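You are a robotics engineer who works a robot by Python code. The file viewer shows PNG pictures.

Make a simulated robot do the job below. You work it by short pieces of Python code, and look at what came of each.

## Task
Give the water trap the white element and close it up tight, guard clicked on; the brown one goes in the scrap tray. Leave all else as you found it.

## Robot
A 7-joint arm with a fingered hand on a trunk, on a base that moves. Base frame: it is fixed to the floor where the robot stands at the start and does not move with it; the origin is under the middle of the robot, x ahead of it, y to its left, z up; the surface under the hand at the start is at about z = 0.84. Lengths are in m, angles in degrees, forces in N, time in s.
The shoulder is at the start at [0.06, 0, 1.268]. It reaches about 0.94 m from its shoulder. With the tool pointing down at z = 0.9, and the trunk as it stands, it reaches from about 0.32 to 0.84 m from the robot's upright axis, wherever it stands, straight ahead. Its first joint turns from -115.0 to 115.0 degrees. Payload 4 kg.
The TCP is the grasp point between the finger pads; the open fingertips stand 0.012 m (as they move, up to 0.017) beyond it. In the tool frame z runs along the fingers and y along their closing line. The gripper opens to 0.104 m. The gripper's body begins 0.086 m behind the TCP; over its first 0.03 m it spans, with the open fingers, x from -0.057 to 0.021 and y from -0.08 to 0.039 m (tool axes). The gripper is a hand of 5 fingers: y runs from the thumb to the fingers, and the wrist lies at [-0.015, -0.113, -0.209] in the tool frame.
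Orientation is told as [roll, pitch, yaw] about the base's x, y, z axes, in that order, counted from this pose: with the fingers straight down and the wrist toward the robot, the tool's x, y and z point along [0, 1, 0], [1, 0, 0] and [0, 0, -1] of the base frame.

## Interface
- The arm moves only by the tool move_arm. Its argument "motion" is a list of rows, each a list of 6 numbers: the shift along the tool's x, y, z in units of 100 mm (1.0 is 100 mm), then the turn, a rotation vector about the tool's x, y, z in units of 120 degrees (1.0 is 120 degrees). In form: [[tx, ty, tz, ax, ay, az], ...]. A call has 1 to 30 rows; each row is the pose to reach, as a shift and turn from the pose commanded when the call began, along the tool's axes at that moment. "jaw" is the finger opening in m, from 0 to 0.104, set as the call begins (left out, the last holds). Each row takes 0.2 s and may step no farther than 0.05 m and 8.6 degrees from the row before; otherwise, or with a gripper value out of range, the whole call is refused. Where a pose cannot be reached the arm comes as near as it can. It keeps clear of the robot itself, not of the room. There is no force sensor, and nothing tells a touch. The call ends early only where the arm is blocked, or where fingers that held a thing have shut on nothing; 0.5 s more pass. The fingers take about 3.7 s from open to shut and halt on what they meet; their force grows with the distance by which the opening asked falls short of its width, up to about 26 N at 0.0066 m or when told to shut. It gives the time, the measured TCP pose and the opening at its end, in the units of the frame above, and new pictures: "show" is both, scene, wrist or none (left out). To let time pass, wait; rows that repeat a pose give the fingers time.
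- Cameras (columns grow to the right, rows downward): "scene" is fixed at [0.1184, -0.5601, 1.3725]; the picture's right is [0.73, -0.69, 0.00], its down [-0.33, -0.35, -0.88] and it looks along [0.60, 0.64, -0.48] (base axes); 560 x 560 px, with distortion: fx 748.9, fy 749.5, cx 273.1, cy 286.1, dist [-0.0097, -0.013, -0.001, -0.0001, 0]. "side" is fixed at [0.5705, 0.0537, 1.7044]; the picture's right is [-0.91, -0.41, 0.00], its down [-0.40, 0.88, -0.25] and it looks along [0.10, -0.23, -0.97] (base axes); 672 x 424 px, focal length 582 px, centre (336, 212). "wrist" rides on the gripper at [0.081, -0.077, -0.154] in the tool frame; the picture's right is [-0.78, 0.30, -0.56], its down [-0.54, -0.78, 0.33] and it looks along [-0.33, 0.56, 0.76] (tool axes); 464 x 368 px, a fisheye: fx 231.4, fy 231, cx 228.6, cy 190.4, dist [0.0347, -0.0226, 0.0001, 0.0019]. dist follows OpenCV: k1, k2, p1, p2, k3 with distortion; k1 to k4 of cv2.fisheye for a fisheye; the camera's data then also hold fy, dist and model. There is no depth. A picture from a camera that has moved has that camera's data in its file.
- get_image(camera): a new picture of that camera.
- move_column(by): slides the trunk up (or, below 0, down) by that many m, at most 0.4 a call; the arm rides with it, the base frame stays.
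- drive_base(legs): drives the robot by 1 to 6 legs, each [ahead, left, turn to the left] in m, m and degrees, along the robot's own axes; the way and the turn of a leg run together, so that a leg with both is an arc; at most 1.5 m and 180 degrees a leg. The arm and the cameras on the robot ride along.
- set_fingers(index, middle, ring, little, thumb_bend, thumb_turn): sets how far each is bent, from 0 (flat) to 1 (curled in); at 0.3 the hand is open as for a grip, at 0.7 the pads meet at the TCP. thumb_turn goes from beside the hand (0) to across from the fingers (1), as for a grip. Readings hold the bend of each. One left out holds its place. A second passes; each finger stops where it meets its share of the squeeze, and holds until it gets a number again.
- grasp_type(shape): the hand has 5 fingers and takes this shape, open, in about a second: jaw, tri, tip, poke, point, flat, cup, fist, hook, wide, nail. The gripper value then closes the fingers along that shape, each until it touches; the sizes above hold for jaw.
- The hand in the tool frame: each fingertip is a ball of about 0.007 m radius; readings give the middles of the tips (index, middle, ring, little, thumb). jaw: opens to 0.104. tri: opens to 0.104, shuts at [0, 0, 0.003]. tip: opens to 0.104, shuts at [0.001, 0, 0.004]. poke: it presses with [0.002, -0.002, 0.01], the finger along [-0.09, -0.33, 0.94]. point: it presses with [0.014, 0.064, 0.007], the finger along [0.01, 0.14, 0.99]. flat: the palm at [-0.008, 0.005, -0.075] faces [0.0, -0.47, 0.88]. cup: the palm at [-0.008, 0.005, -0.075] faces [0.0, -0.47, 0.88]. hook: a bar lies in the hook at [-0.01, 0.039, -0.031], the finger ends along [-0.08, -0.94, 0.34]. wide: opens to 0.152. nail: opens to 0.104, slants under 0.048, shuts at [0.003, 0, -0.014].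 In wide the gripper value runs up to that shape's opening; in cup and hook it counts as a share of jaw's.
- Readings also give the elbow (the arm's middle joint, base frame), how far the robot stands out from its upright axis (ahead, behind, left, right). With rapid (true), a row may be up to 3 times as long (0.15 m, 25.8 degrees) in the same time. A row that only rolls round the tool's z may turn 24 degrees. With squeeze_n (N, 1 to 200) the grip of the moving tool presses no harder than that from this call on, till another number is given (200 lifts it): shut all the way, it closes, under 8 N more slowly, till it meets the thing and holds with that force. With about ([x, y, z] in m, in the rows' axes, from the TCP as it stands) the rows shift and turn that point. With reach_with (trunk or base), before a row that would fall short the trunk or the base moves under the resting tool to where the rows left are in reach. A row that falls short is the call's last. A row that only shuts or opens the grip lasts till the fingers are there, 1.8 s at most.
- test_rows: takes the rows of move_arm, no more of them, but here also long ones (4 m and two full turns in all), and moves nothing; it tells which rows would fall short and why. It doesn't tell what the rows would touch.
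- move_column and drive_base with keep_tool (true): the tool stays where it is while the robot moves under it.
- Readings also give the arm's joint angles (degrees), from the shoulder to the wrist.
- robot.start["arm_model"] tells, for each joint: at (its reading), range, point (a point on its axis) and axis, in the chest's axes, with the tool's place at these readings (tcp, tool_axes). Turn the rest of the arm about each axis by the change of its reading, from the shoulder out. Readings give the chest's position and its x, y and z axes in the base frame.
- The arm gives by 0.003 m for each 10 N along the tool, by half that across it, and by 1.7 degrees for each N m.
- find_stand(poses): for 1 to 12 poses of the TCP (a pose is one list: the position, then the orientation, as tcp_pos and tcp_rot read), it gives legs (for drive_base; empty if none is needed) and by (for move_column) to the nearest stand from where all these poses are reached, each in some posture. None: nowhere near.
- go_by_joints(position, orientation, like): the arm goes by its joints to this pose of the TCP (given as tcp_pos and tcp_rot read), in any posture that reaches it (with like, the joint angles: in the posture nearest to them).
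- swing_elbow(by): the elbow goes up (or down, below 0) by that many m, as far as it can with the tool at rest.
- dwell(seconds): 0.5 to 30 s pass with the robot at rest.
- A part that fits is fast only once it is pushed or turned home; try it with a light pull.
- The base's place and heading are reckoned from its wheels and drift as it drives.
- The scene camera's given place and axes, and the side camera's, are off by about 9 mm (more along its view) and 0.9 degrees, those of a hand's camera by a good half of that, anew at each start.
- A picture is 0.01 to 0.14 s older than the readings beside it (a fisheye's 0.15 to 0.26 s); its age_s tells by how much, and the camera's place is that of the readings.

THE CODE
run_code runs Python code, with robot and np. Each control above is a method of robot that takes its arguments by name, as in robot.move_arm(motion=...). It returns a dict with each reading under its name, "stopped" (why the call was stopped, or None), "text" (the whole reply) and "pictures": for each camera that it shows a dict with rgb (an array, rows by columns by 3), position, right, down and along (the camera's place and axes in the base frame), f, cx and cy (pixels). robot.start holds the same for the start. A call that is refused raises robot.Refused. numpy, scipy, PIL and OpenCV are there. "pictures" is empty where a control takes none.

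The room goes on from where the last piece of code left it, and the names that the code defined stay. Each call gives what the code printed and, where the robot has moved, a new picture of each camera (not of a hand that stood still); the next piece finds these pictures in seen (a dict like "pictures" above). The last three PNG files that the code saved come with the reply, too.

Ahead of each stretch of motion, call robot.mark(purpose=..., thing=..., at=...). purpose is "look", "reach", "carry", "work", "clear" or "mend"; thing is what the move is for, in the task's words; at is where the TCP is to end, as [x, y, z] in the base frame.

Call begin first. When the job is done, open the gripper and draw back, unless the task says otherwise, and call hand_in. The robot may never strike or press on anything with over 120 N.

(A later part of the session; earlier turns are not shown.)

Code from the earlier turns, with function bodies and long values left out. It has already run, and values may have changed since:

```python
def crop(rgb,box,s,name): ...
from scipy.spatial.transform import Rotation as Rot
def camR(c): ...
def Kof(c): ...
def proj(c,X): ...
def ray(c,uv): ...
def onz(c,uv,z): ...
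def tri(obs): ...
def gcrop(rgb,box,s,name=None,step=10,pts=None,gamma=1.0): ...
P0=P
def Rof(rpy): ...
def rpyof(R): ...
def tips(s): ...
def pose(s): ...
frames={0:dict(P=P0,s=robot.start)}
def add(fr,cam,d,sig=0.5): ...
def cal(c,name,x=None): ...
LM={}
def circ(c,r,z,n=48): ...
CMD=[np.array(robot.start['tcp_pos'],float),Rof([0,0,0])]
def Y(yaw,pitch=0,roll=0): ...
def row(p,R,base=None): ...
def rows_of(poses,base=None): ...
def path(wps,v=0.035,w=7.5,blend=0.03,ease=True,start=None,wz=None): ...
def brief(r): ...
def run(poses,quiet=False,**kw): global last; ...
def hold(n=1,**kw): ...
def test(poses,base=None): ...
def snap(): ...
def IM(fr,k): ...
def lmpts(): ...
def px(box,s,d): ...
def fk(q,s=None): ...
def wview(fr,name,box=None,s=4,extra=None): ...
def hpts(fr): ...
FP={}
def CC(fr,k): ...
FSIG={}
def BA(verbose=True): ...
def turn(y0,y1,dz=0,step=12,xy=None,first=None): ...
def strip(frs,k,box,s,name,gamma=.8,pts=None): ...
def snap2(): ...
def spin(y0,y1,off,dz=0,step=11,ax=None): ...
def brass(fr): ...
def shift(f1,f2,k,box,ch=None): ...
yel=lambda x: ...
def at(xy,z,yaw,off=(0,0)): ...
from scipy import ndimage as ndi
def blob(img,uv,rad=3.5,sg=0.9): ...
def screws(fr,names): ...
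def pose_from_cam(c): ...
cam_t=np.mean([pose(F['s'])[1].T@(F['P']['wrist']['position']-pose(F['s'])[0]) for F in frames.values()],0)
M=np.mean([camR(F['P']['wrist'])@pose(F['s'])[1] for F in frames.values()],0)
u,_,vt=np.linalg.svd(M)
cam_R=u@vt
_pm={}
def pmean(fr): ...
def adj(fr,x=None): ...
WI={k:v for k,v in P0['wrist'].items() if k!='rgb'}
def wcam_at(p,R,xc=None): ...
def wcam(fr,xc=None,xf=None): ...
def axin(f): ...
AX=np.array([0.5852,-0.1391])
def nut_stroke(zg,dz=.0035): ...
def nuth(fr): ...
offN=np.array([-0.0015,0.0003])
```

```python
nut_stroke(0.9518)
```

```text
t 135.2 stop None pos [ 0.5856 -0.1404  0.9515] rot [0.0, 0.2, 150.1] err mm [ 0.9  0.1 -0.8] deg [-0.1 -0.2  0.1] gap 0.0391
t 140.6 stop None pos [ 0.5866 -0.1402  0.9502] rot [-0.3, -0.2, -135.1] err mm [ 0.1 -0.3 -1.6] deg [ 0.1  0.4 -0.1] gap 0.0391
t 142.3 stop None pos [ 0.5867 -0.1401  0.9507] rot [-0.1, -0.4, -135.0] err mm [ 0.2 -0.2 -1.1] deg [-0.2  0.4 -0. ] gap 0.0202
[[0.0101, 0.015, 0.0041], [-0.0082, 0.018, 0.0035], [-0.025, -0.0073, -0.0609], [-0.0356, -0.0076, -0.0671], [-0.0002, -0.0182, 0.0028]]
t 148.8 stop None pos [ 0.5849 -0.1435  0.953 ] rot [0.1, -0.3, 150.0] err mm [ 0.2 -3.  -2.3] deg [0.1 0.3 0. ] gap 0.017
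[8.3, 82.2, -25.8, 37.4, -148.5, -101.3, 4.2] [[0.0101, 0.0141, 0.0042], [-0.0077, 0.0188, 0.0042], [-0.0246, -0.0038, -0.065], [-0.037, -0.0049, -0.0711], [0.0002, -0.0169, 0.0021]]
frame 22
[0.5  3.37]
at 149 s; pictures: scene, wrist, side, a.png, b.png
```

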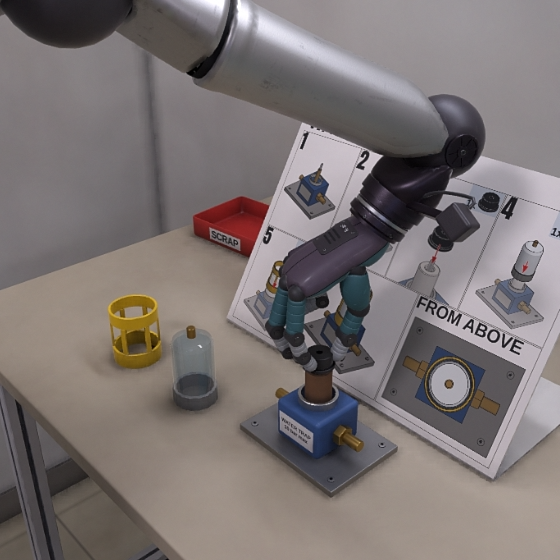

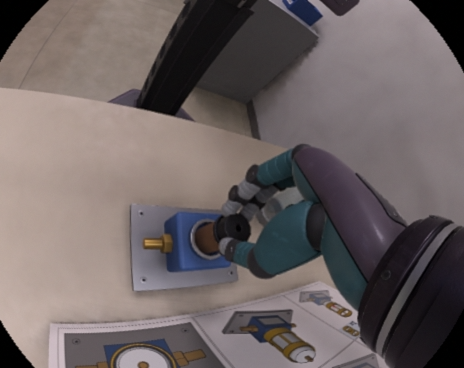

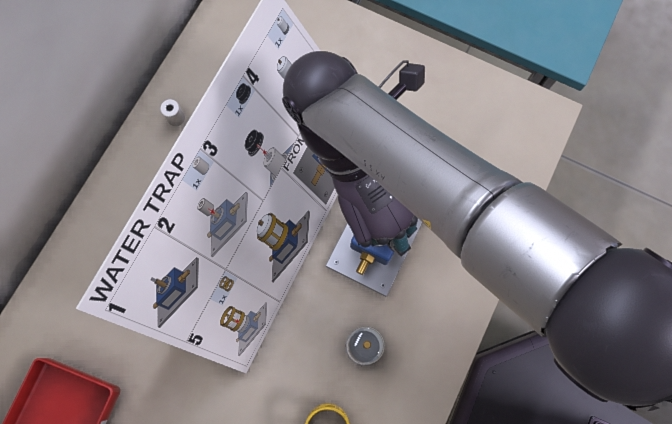

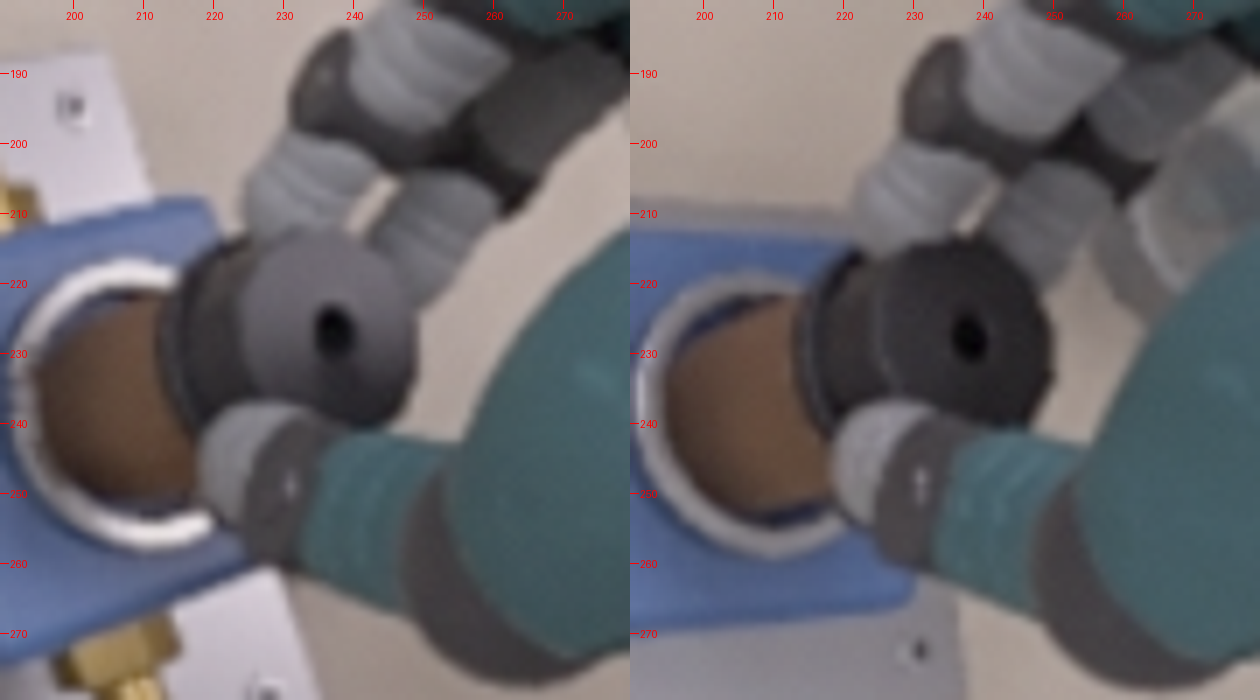

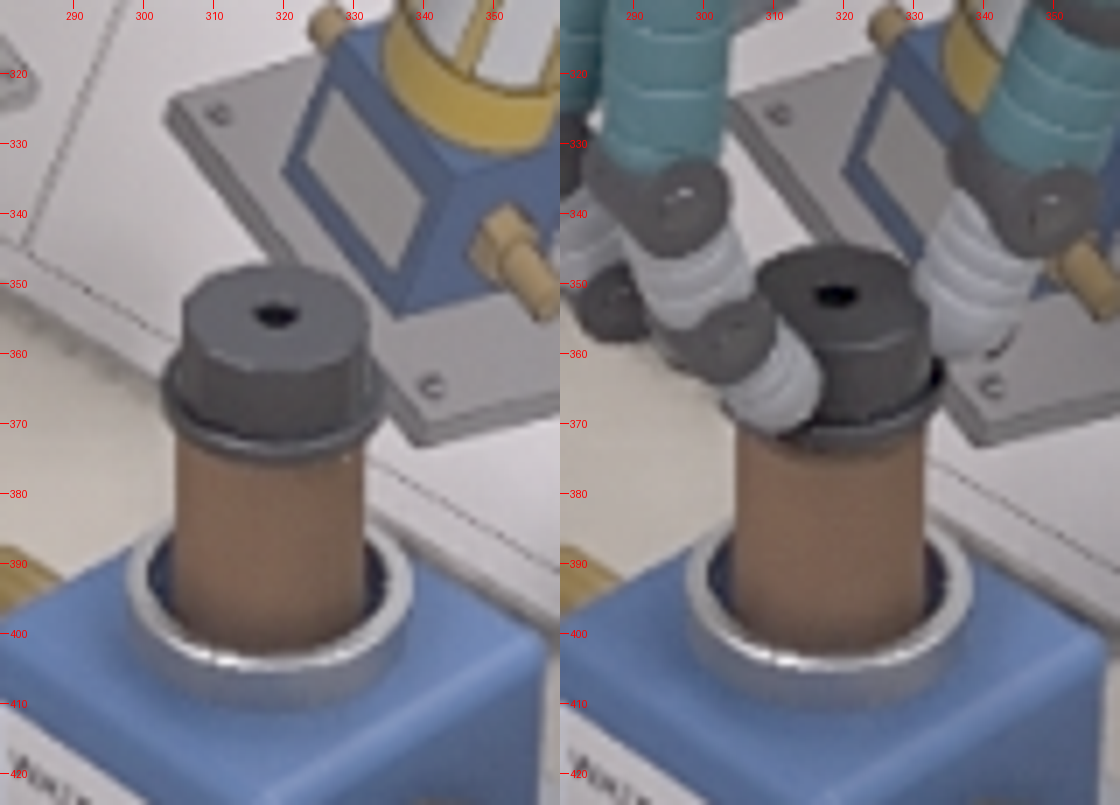

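```python
offN=np.array([-0.002,0.0005]); nut_stroke(0.9525)
```

```text
t 150.6 stop None pos [ 0.5852 -0.1433  0.9525] rot [0.0, -0.1, 150.0] err mm [ 0.6 -2.2 -0.5] deg [ 0.   0.1 -0. ] gap 0.0411
t 155.3 stop None pos [ 0.5865 -0.1394  0.9529] rot [0.0, 0.0, -134.8] err mm [-0.5  0.8  0.4] deg [0.  0.  0.2] gap 0.0411
t 157.2 stop None pos [ 0.5868 -0.1396  0.9523] rot [0.0, -0.3, -134.8] err mm [-0.2  0.6 -0.2] deg [-0.2  0.2  0.2] gap 0.0174
[[0.0089, 0.0154, 0.0041], [-0.0088, 0.0192, 0.0035], [-0.0255, -0.0074, -0.0615], [-0.0363, -0.0065, -0.0679], [-0.0005, -0.0188, 0.0027]]
t 163.6 stop None pos [ 0.5826 -0.1448  0.955 ] rot [0.1, -0.4, 150.0] err mm [-2.  -3.7 -1. ] deg [0.1 0.4 0. ] gap 0.0164
[8.1, 82.2, -27.0, 37.7, -147.6, -101.6, 3.6] [[0.0105, 0.0112, 0.0028], [-0.0108, 0.0171, 0.003], [-0.0247, -0.0041, -0.0666], [-0.0368, -0.0065, -0.071], [0.001, -0.0171, 0.0022]]
frame 23
[0.25 4.1 ]
at 164 s; pictures: scene, wrist, side, a.png, b.png
```

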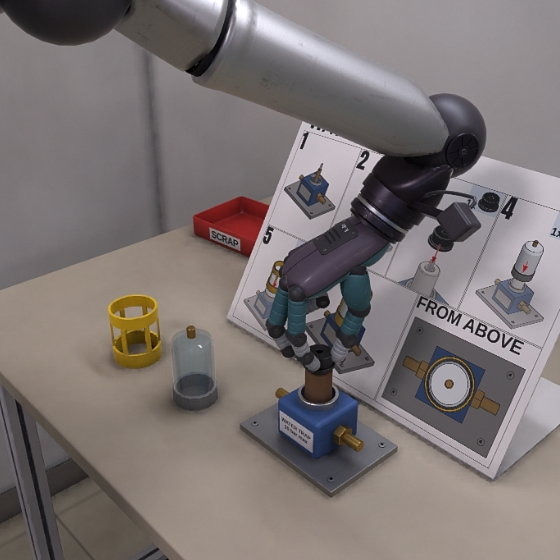

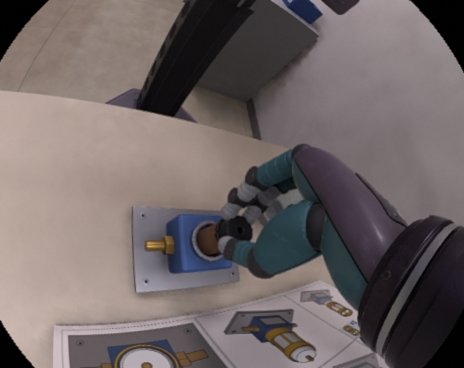

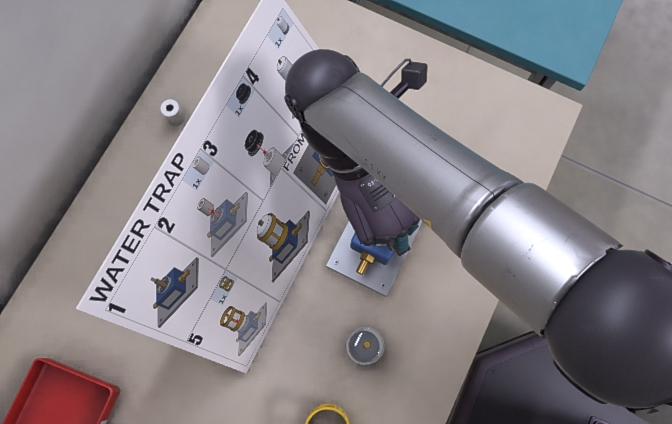

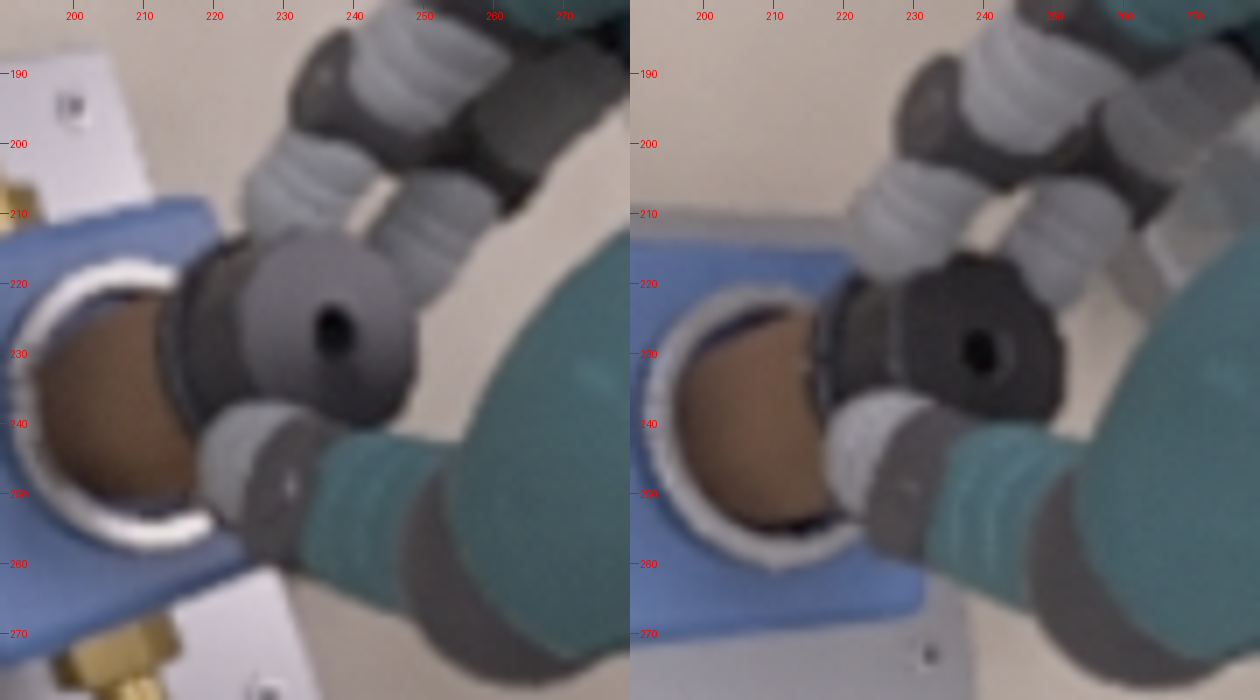

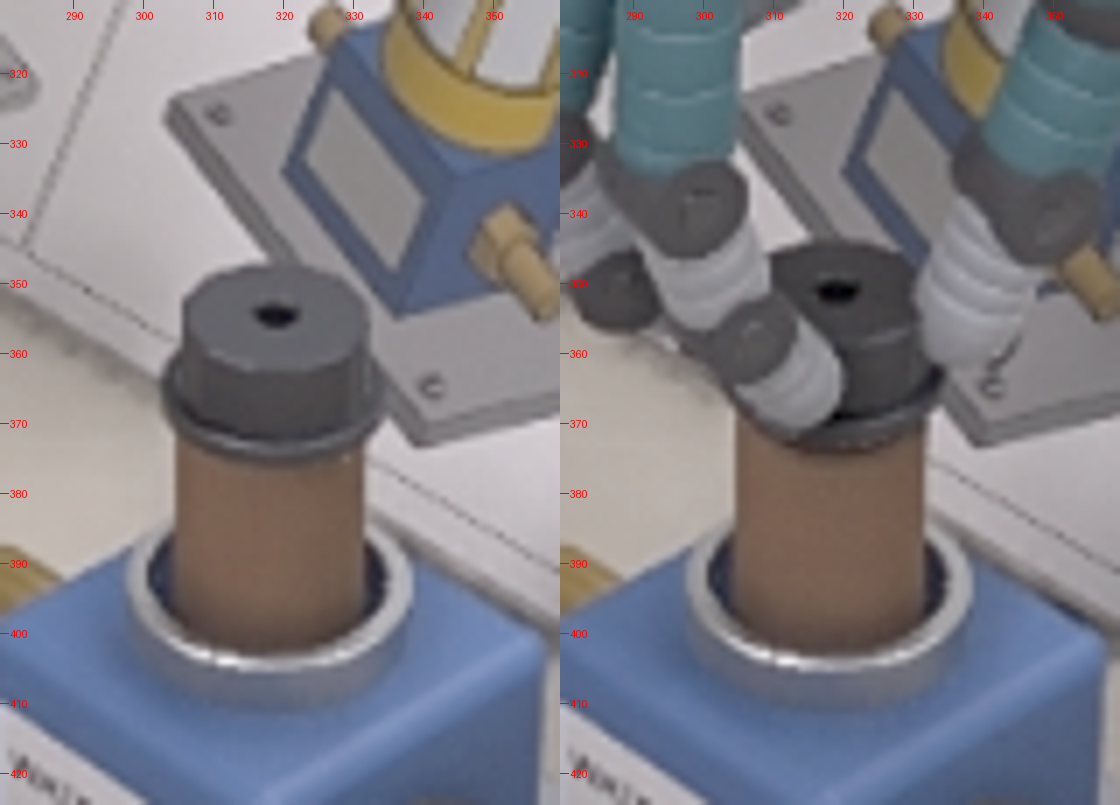

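```python
offN=np.array([0.0,0.0003]); zg=0.953
robot.mark(purpose='reach',thing='black nut',at=[*AX,zg])
run([at(AX,zg+.0005,150,(-.002,.0003))]*3,jaw=0.040)
run(turn(150,-75,dz=-.0005,step=15,xy=at(AX,zg,-75,offN)[0][:2]))
r=hold(1,jaw=0.0); print(r['fingertips'])
fa=snap2()
robot.mark(purpose='work',thing='black nut',at=[*AX,zg+.003])
r=run(spin(-75,0,offN,dz=.003,step=7)); print(r['joint angles'],r['fingertips'])
fr=snap2(); print(nuth(fr))
strip([fa,fr],'wrist',(190,180,280,280),7,'a.png',gamma=.7)
strip([16,fr],'scene',(280,310,360,425),7,'b.png',gamma=.6)
```

```text
t 164.9 stop None pos [ 0.5839 -0.1421  0.953 ] rot [-0.1, -0.2, 150.0] err mm [-0.6 -1.1 -0.5] deg [ 0.2  0.1 -0. ] gap 0.0413
t 169.6 stop None pos [ 0.5852 -0.1382  0.9535] rot [-0.3, 0.1, -75.2] err mm [0.1 0.6 0.5] deg [ 0.   0.3 -0.2] gap 0.0413
t 171.7 stop None pos [ 0.5863 -0.1394  0.9539] rot [-0.3, -0.1, -75.0] err mm [ 1.2 -0.6  0.9] deg [-0.2  0.3 -0. ] gap 0.0195
[[0.0091, 0.0153, 0.0046], [-0.0088, 0.018, 0.0038], [-0.0244, -0.0071, -0.0628], [-0.0361, -0.0081, -0.0674], [0.0, -0.0173, 0.0027]]
frame 24
t 174.6 stop None pos [ 0.5844 -0.1387  0.9558] rot [-0.2, 0.1, -0.1] err mm [-0.5  0.4 -0.2] deg [-0.2  0.1 -0.1] gap 0.0172
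[7.2, 54.6, -17.1, 100.2, -62.2, -24.2, 54.6] [[0.0079, 0.015, 0.0045], [-0.0135, 0.0157, 0.0048], [-0.0251, -0.0041, -0.0657], [-0.0376, -0.0053, -0.07], [0.0005, -0.0174, 0.0025]]
frame 25
[2.2  7.05]
at 175 s; pictures: scene, wrist, side, a.png, b.png
```

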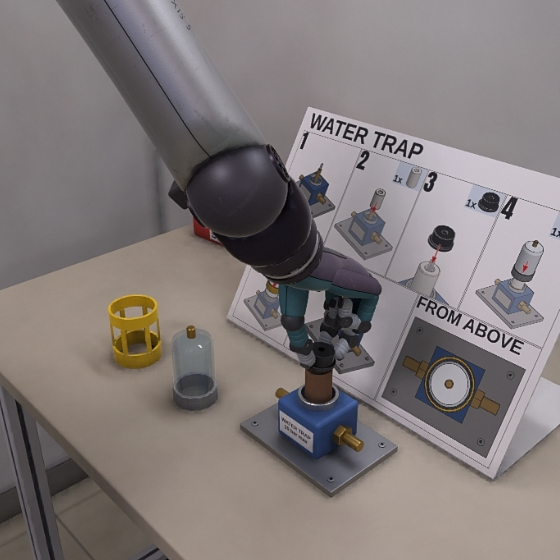

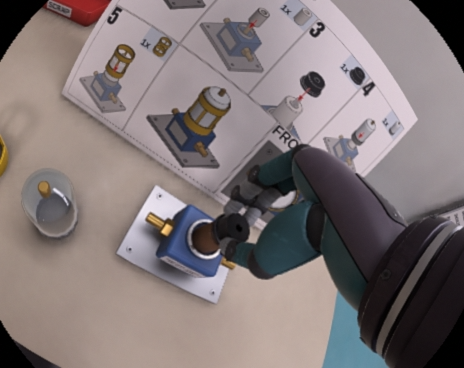

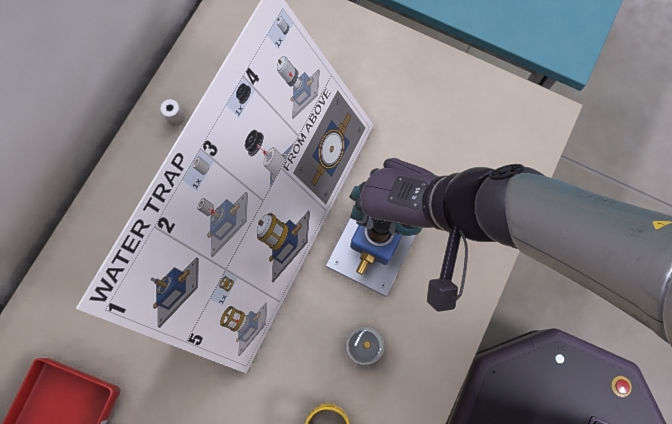

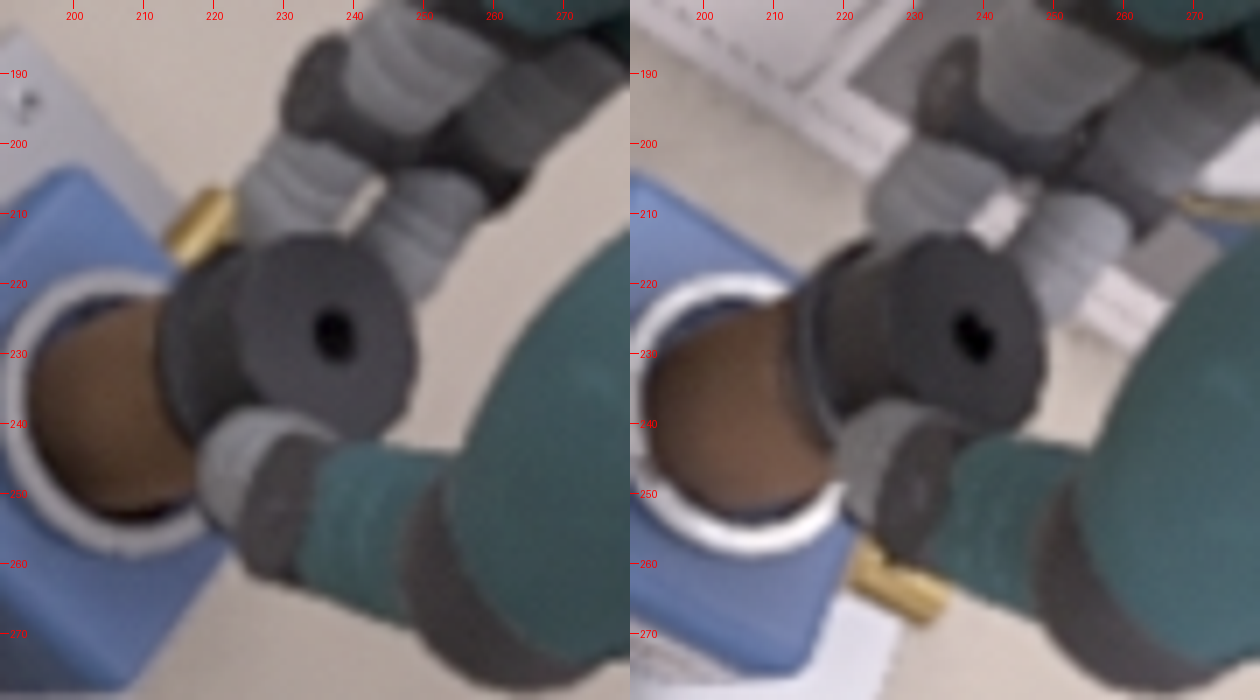

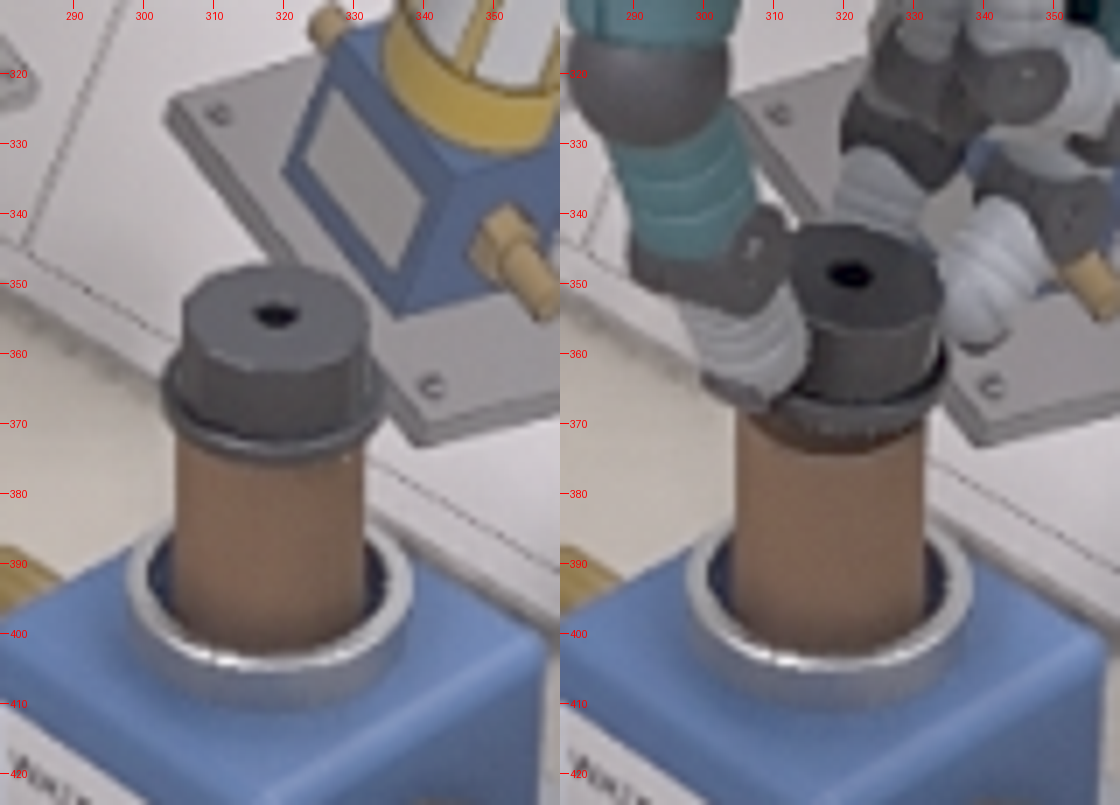

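```python
NP=np.array([0.56,-0.275,0.853])
robot.mark(purpose='carry',thing='black nut',at=list(NP))
p=CMD[0].copy()
r=run([(p+[0,0,d],Y(0)) for d in (.002,.005,.009,.015,.023)],squeeze_n=10); print(r['fingertips'])
fr=snap2()
strip([25,fr],'wrist',(190,180,280,280),7,'a.png',gamma=.7)
strip([25,fr],'scene',(280,300,360,425),7,'b.png',gamma=.6)
```

```text
t 176.8 stop None pos [ 0.5858 -0.1388  0.9798] rot [-0.2, 0.2, 0.0] err mm [0.9 0.3 0.8] deg [-0.2  0.2  0. ] gap 0.0195
[[0.0079, 0.015, 0.0045], [-0.0085, 0.0165, 0.0039], [-0.0251, -0.0041, -0.0657], [-0.0376, -0.0053, -0.07], [-0.0013, -0.0188, 0.0029]]
frame 26
at 177 s; pictures: scene, wrist, side, a.png, b.png
```

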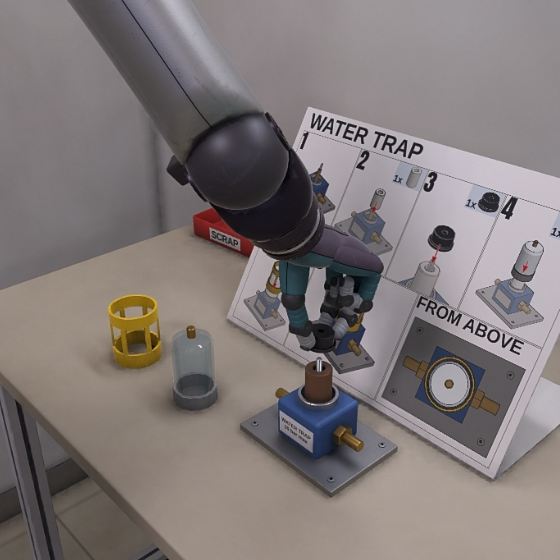

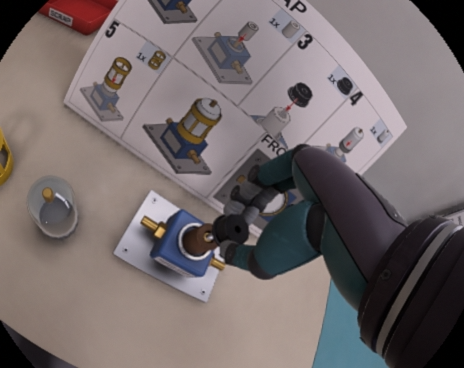

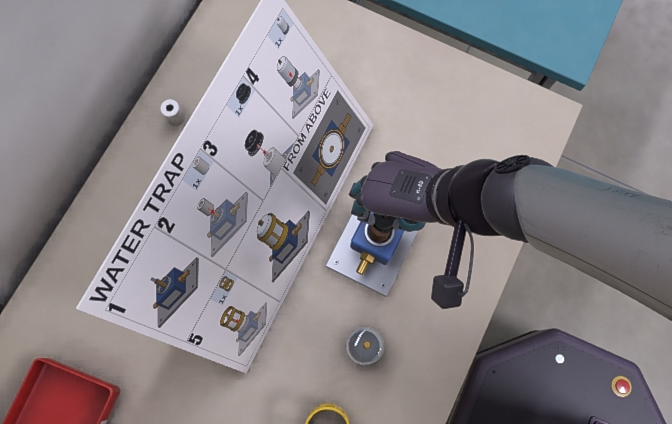

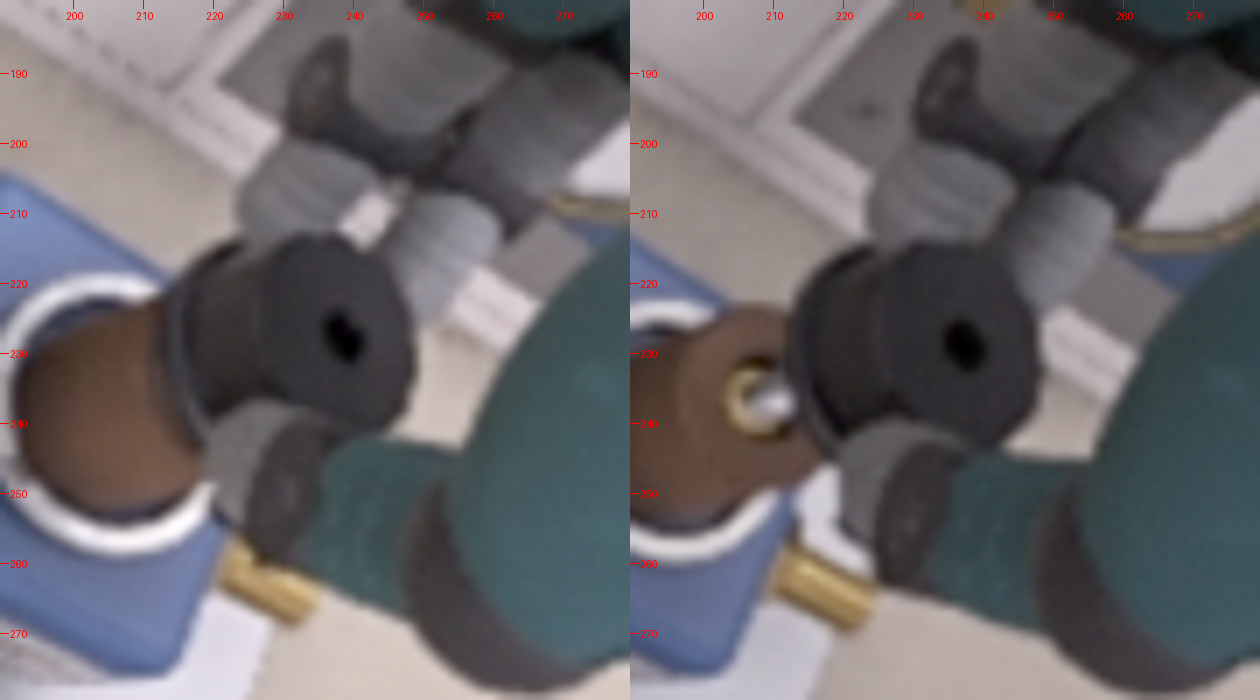

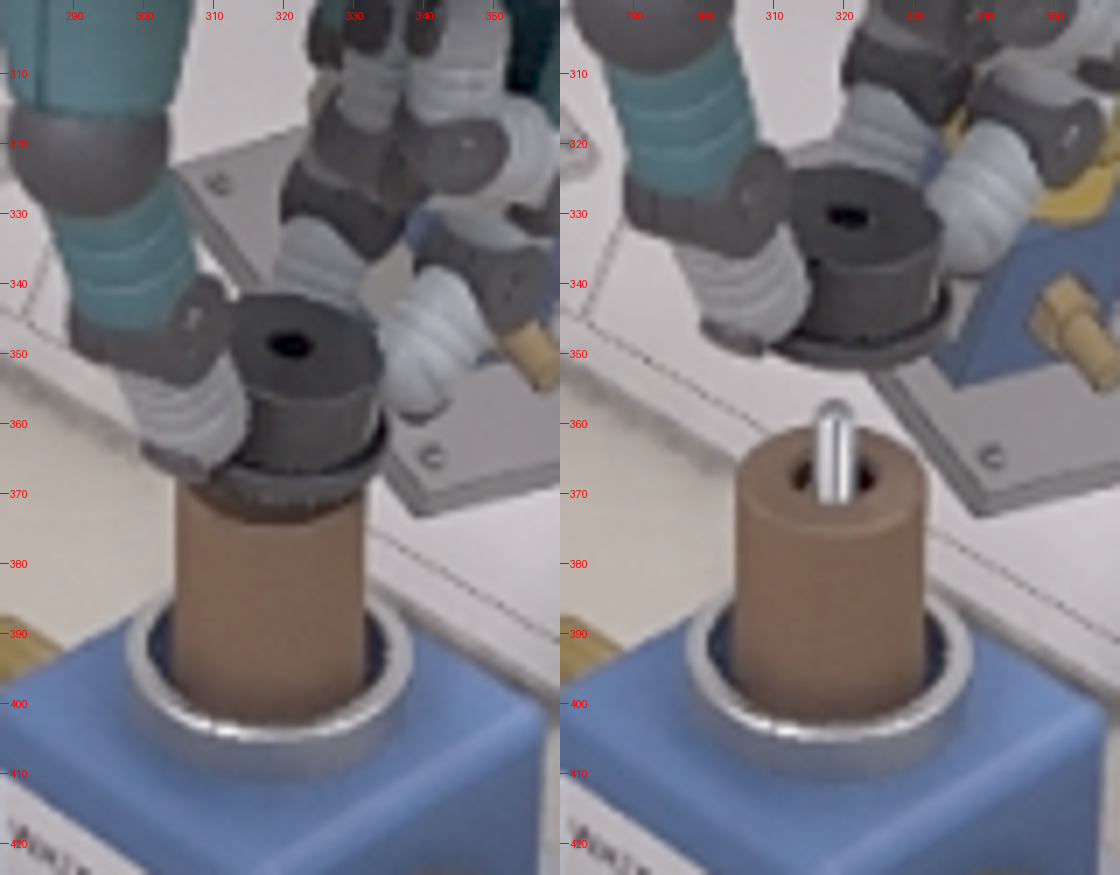

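```python
def zon(c,uv,xy):
    d=ray(c,uv); o=c['position']; t=np.dot(np.array(xy)-o[:2],d[:2])/np.dot(d[:2],d[:2]); return o+t*d
print('element top',zon(CC(26,'scene'),(318.5,367.9),AX),'stud top',zon(CC(26,'scene'),(318.6,357.8),AX))
NP=np.array([0.56,-0.275,0.8565])
ps=path([([0.575,-0.20,0.985],Y(0)),([*NP[:2],0.94],Y(0)),([*NP[:2],0.865],Y(0))],blend=[.03,.035],v=.028)+[(NP+[0,0,.003],Y(0)),(NP,Y(0))]
r=run(ps); print(r['fingertips'])
fr=snap2()
strip([26,fr],'wrist',(190,180,280,280),7,'a.png',gamma=.7)
u=proj(CC(fr,'scene'),NP)[0].astype(int)
gcrop(IM(fr,'scene'),(u[0]-50,u[1]-50,u[0]+50,u[1]+40),10,'b.png',gamma=.6,pts=proj(CC(fr,'scene'),np.vstack([circ(NP,.0135,.857)])))
gcrop(IM(fr,'scene'),(290,345,350,420),12,'c.png',gamma=.7)
```

```text
element top [ 0.5851 -0.139   0.9346] stud top [ 0.5849 -0.1388  0.9469]
t 179.5 stop None pos [ 0.5603 -0.276   0.8573] rot [-0.2, 0.2, -0.1] err mm [ 0.3 -1.   0.8] deg [-0.2  0.2 -0.1] gap 0.0185
[[0.0079, 0.015, 0.0045], [-0.0085, 0.0165, 0.0039], [-0.0251, -0.0041, -0.0657], [-0.0376, -0.0053, -0.07], [0.0004, -0.019, 0.0034]]
frame 27
at 180 s; pictures: scene, wrist, side, a.png, b.png, c.png
```

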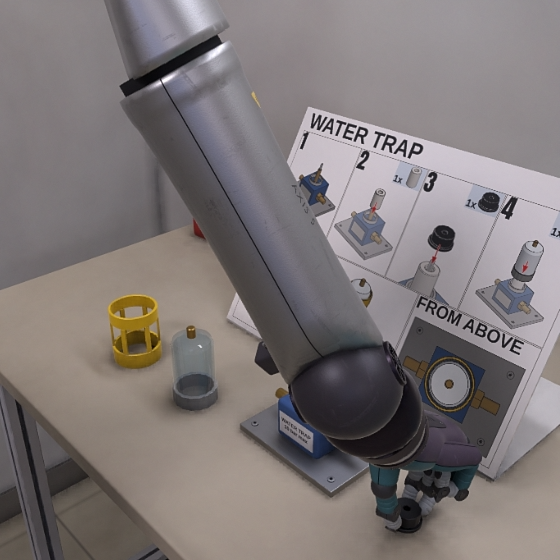

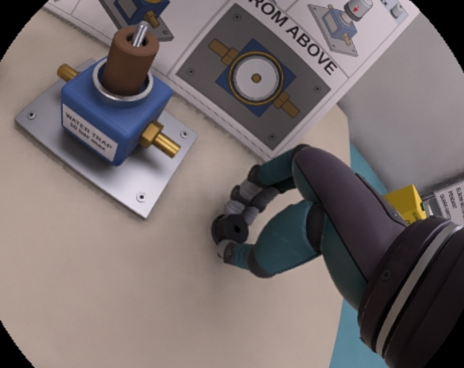

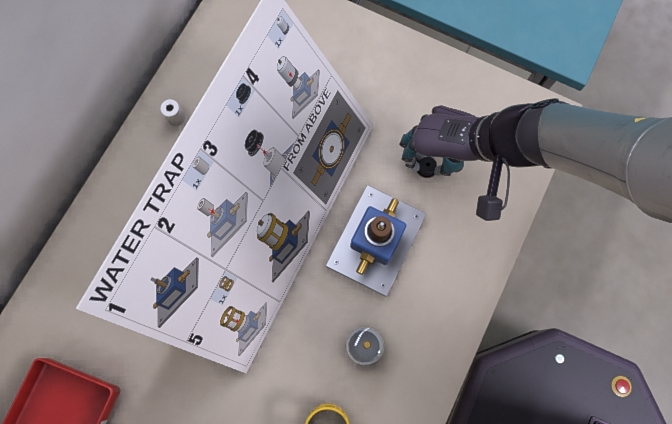

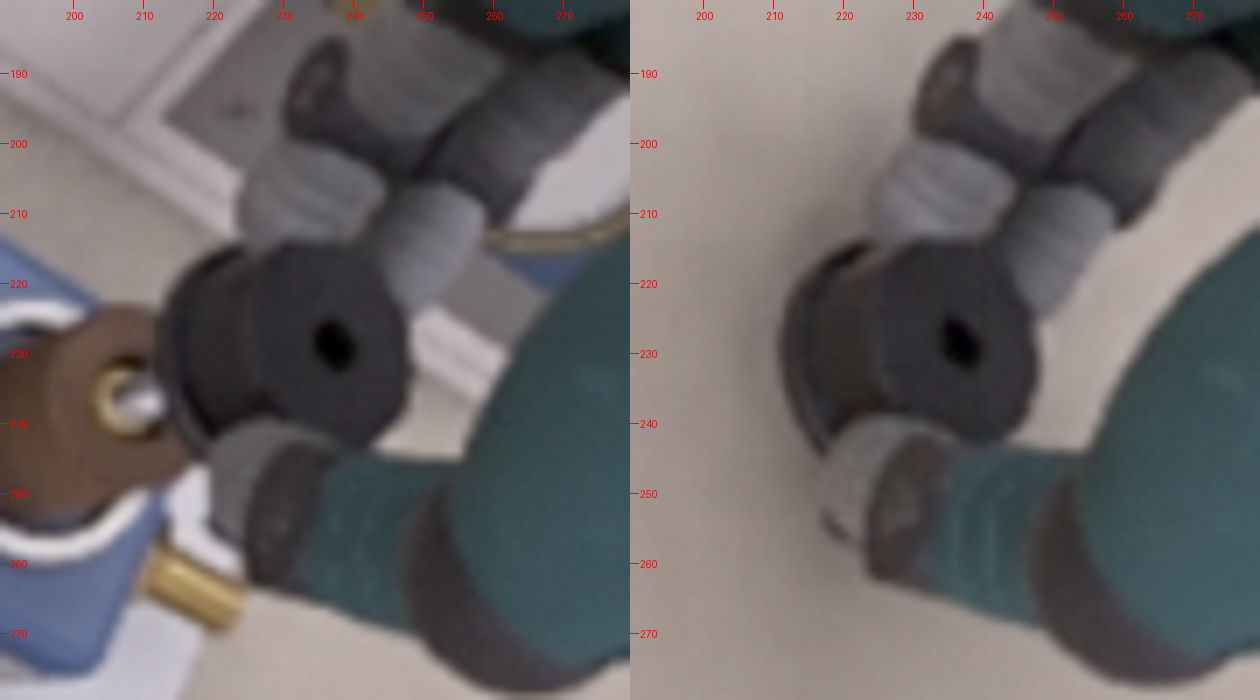

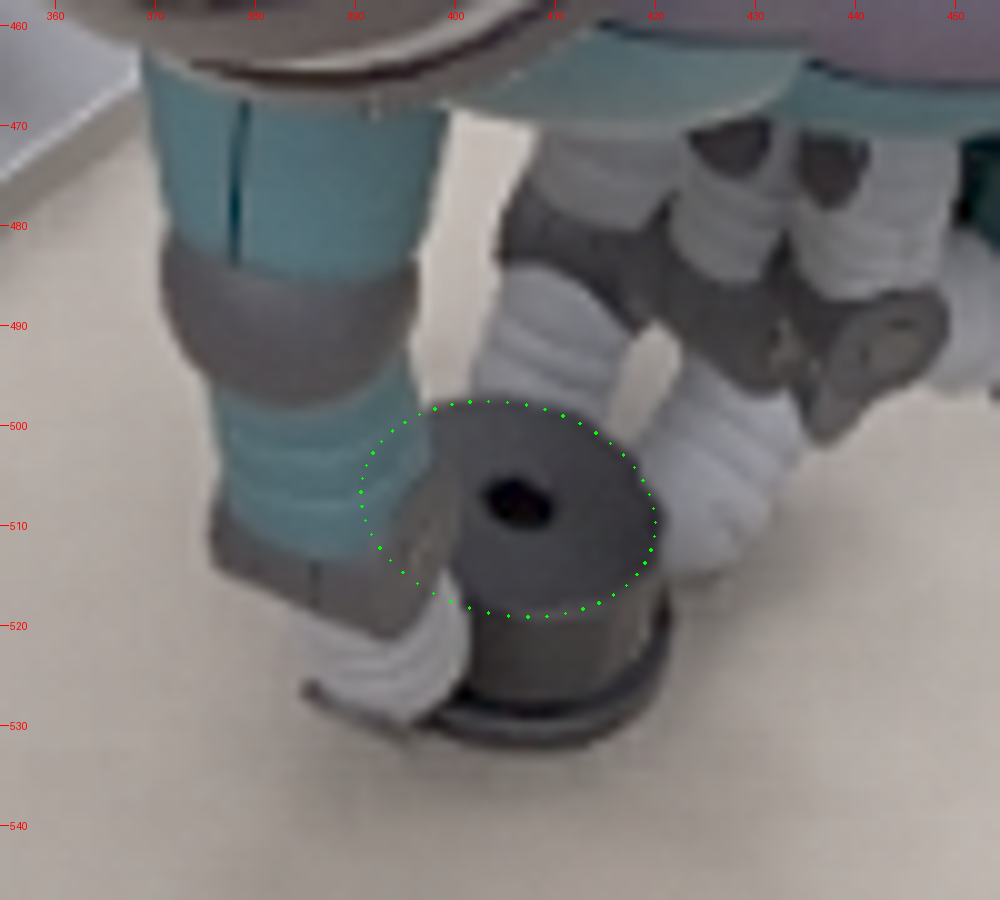

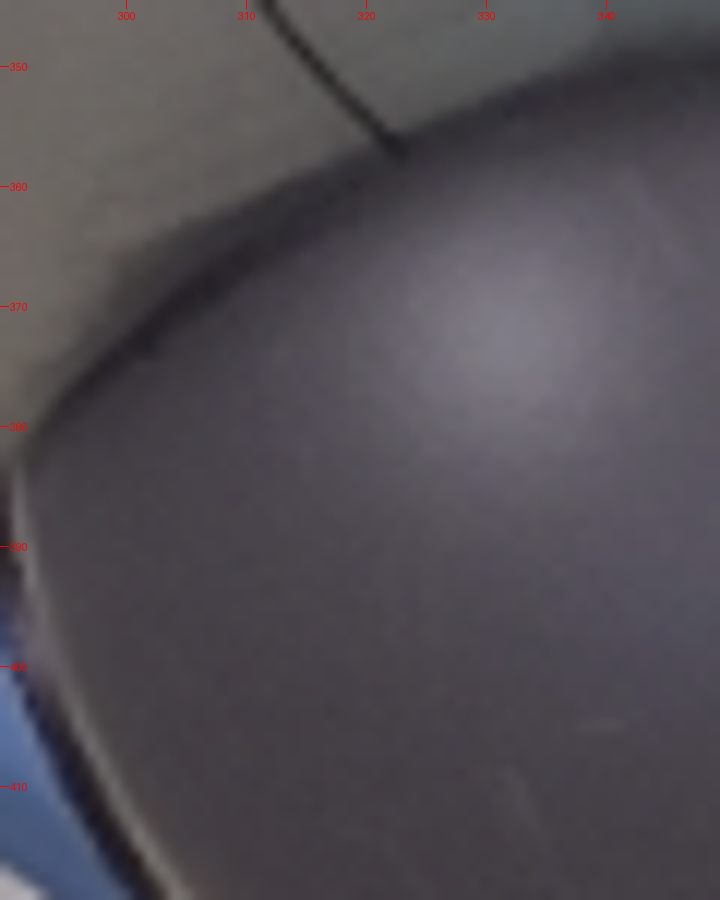

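```python
gcrop(IM(27,'scene'),(0,360,200,560),5,'a.png',gamma=.6,step=20)
gcrop(IM(15,'wrist'),(40,0,380,170),4,'b.png',gamma=.6,step=20)
gcrop(IM(4,'side'),(340,0,672,424),3,'c.png',gamma=.6,step=20)
W=onz(CC(0,'side'),(169.1,107.2),.879); print(W)
print(robot.find_stand(poses=[[W[0],W[1],0.873,0,0,90],[W[0],W[1],1.15,0,0,90]])['text'])
print(robot.find_stand(poses=[[0.87,0.27,0.885,0,0,0]])['text'])
print(robot.find_stand(poses=[[W[0],W[1],0.873,0,0,90],[0.87,0.27,0.885,0,0,0],[*AX,0.93,0,0,0]])['text'])
```

```text
[ 0.9533 -0.1873  0.879 ]
legs: [[0.375, -0.075, 0.0]]
by: 0.0
legs: [[0.225, 0.075, 0.0]]
by: 0.0
legs: [[0.375, 0.0, 0.0], [0.0, 0.0, 15.0]]
by: 0.0
at 180 s; pictures: scene, wrist, side, a.png, b.png, c.png
```

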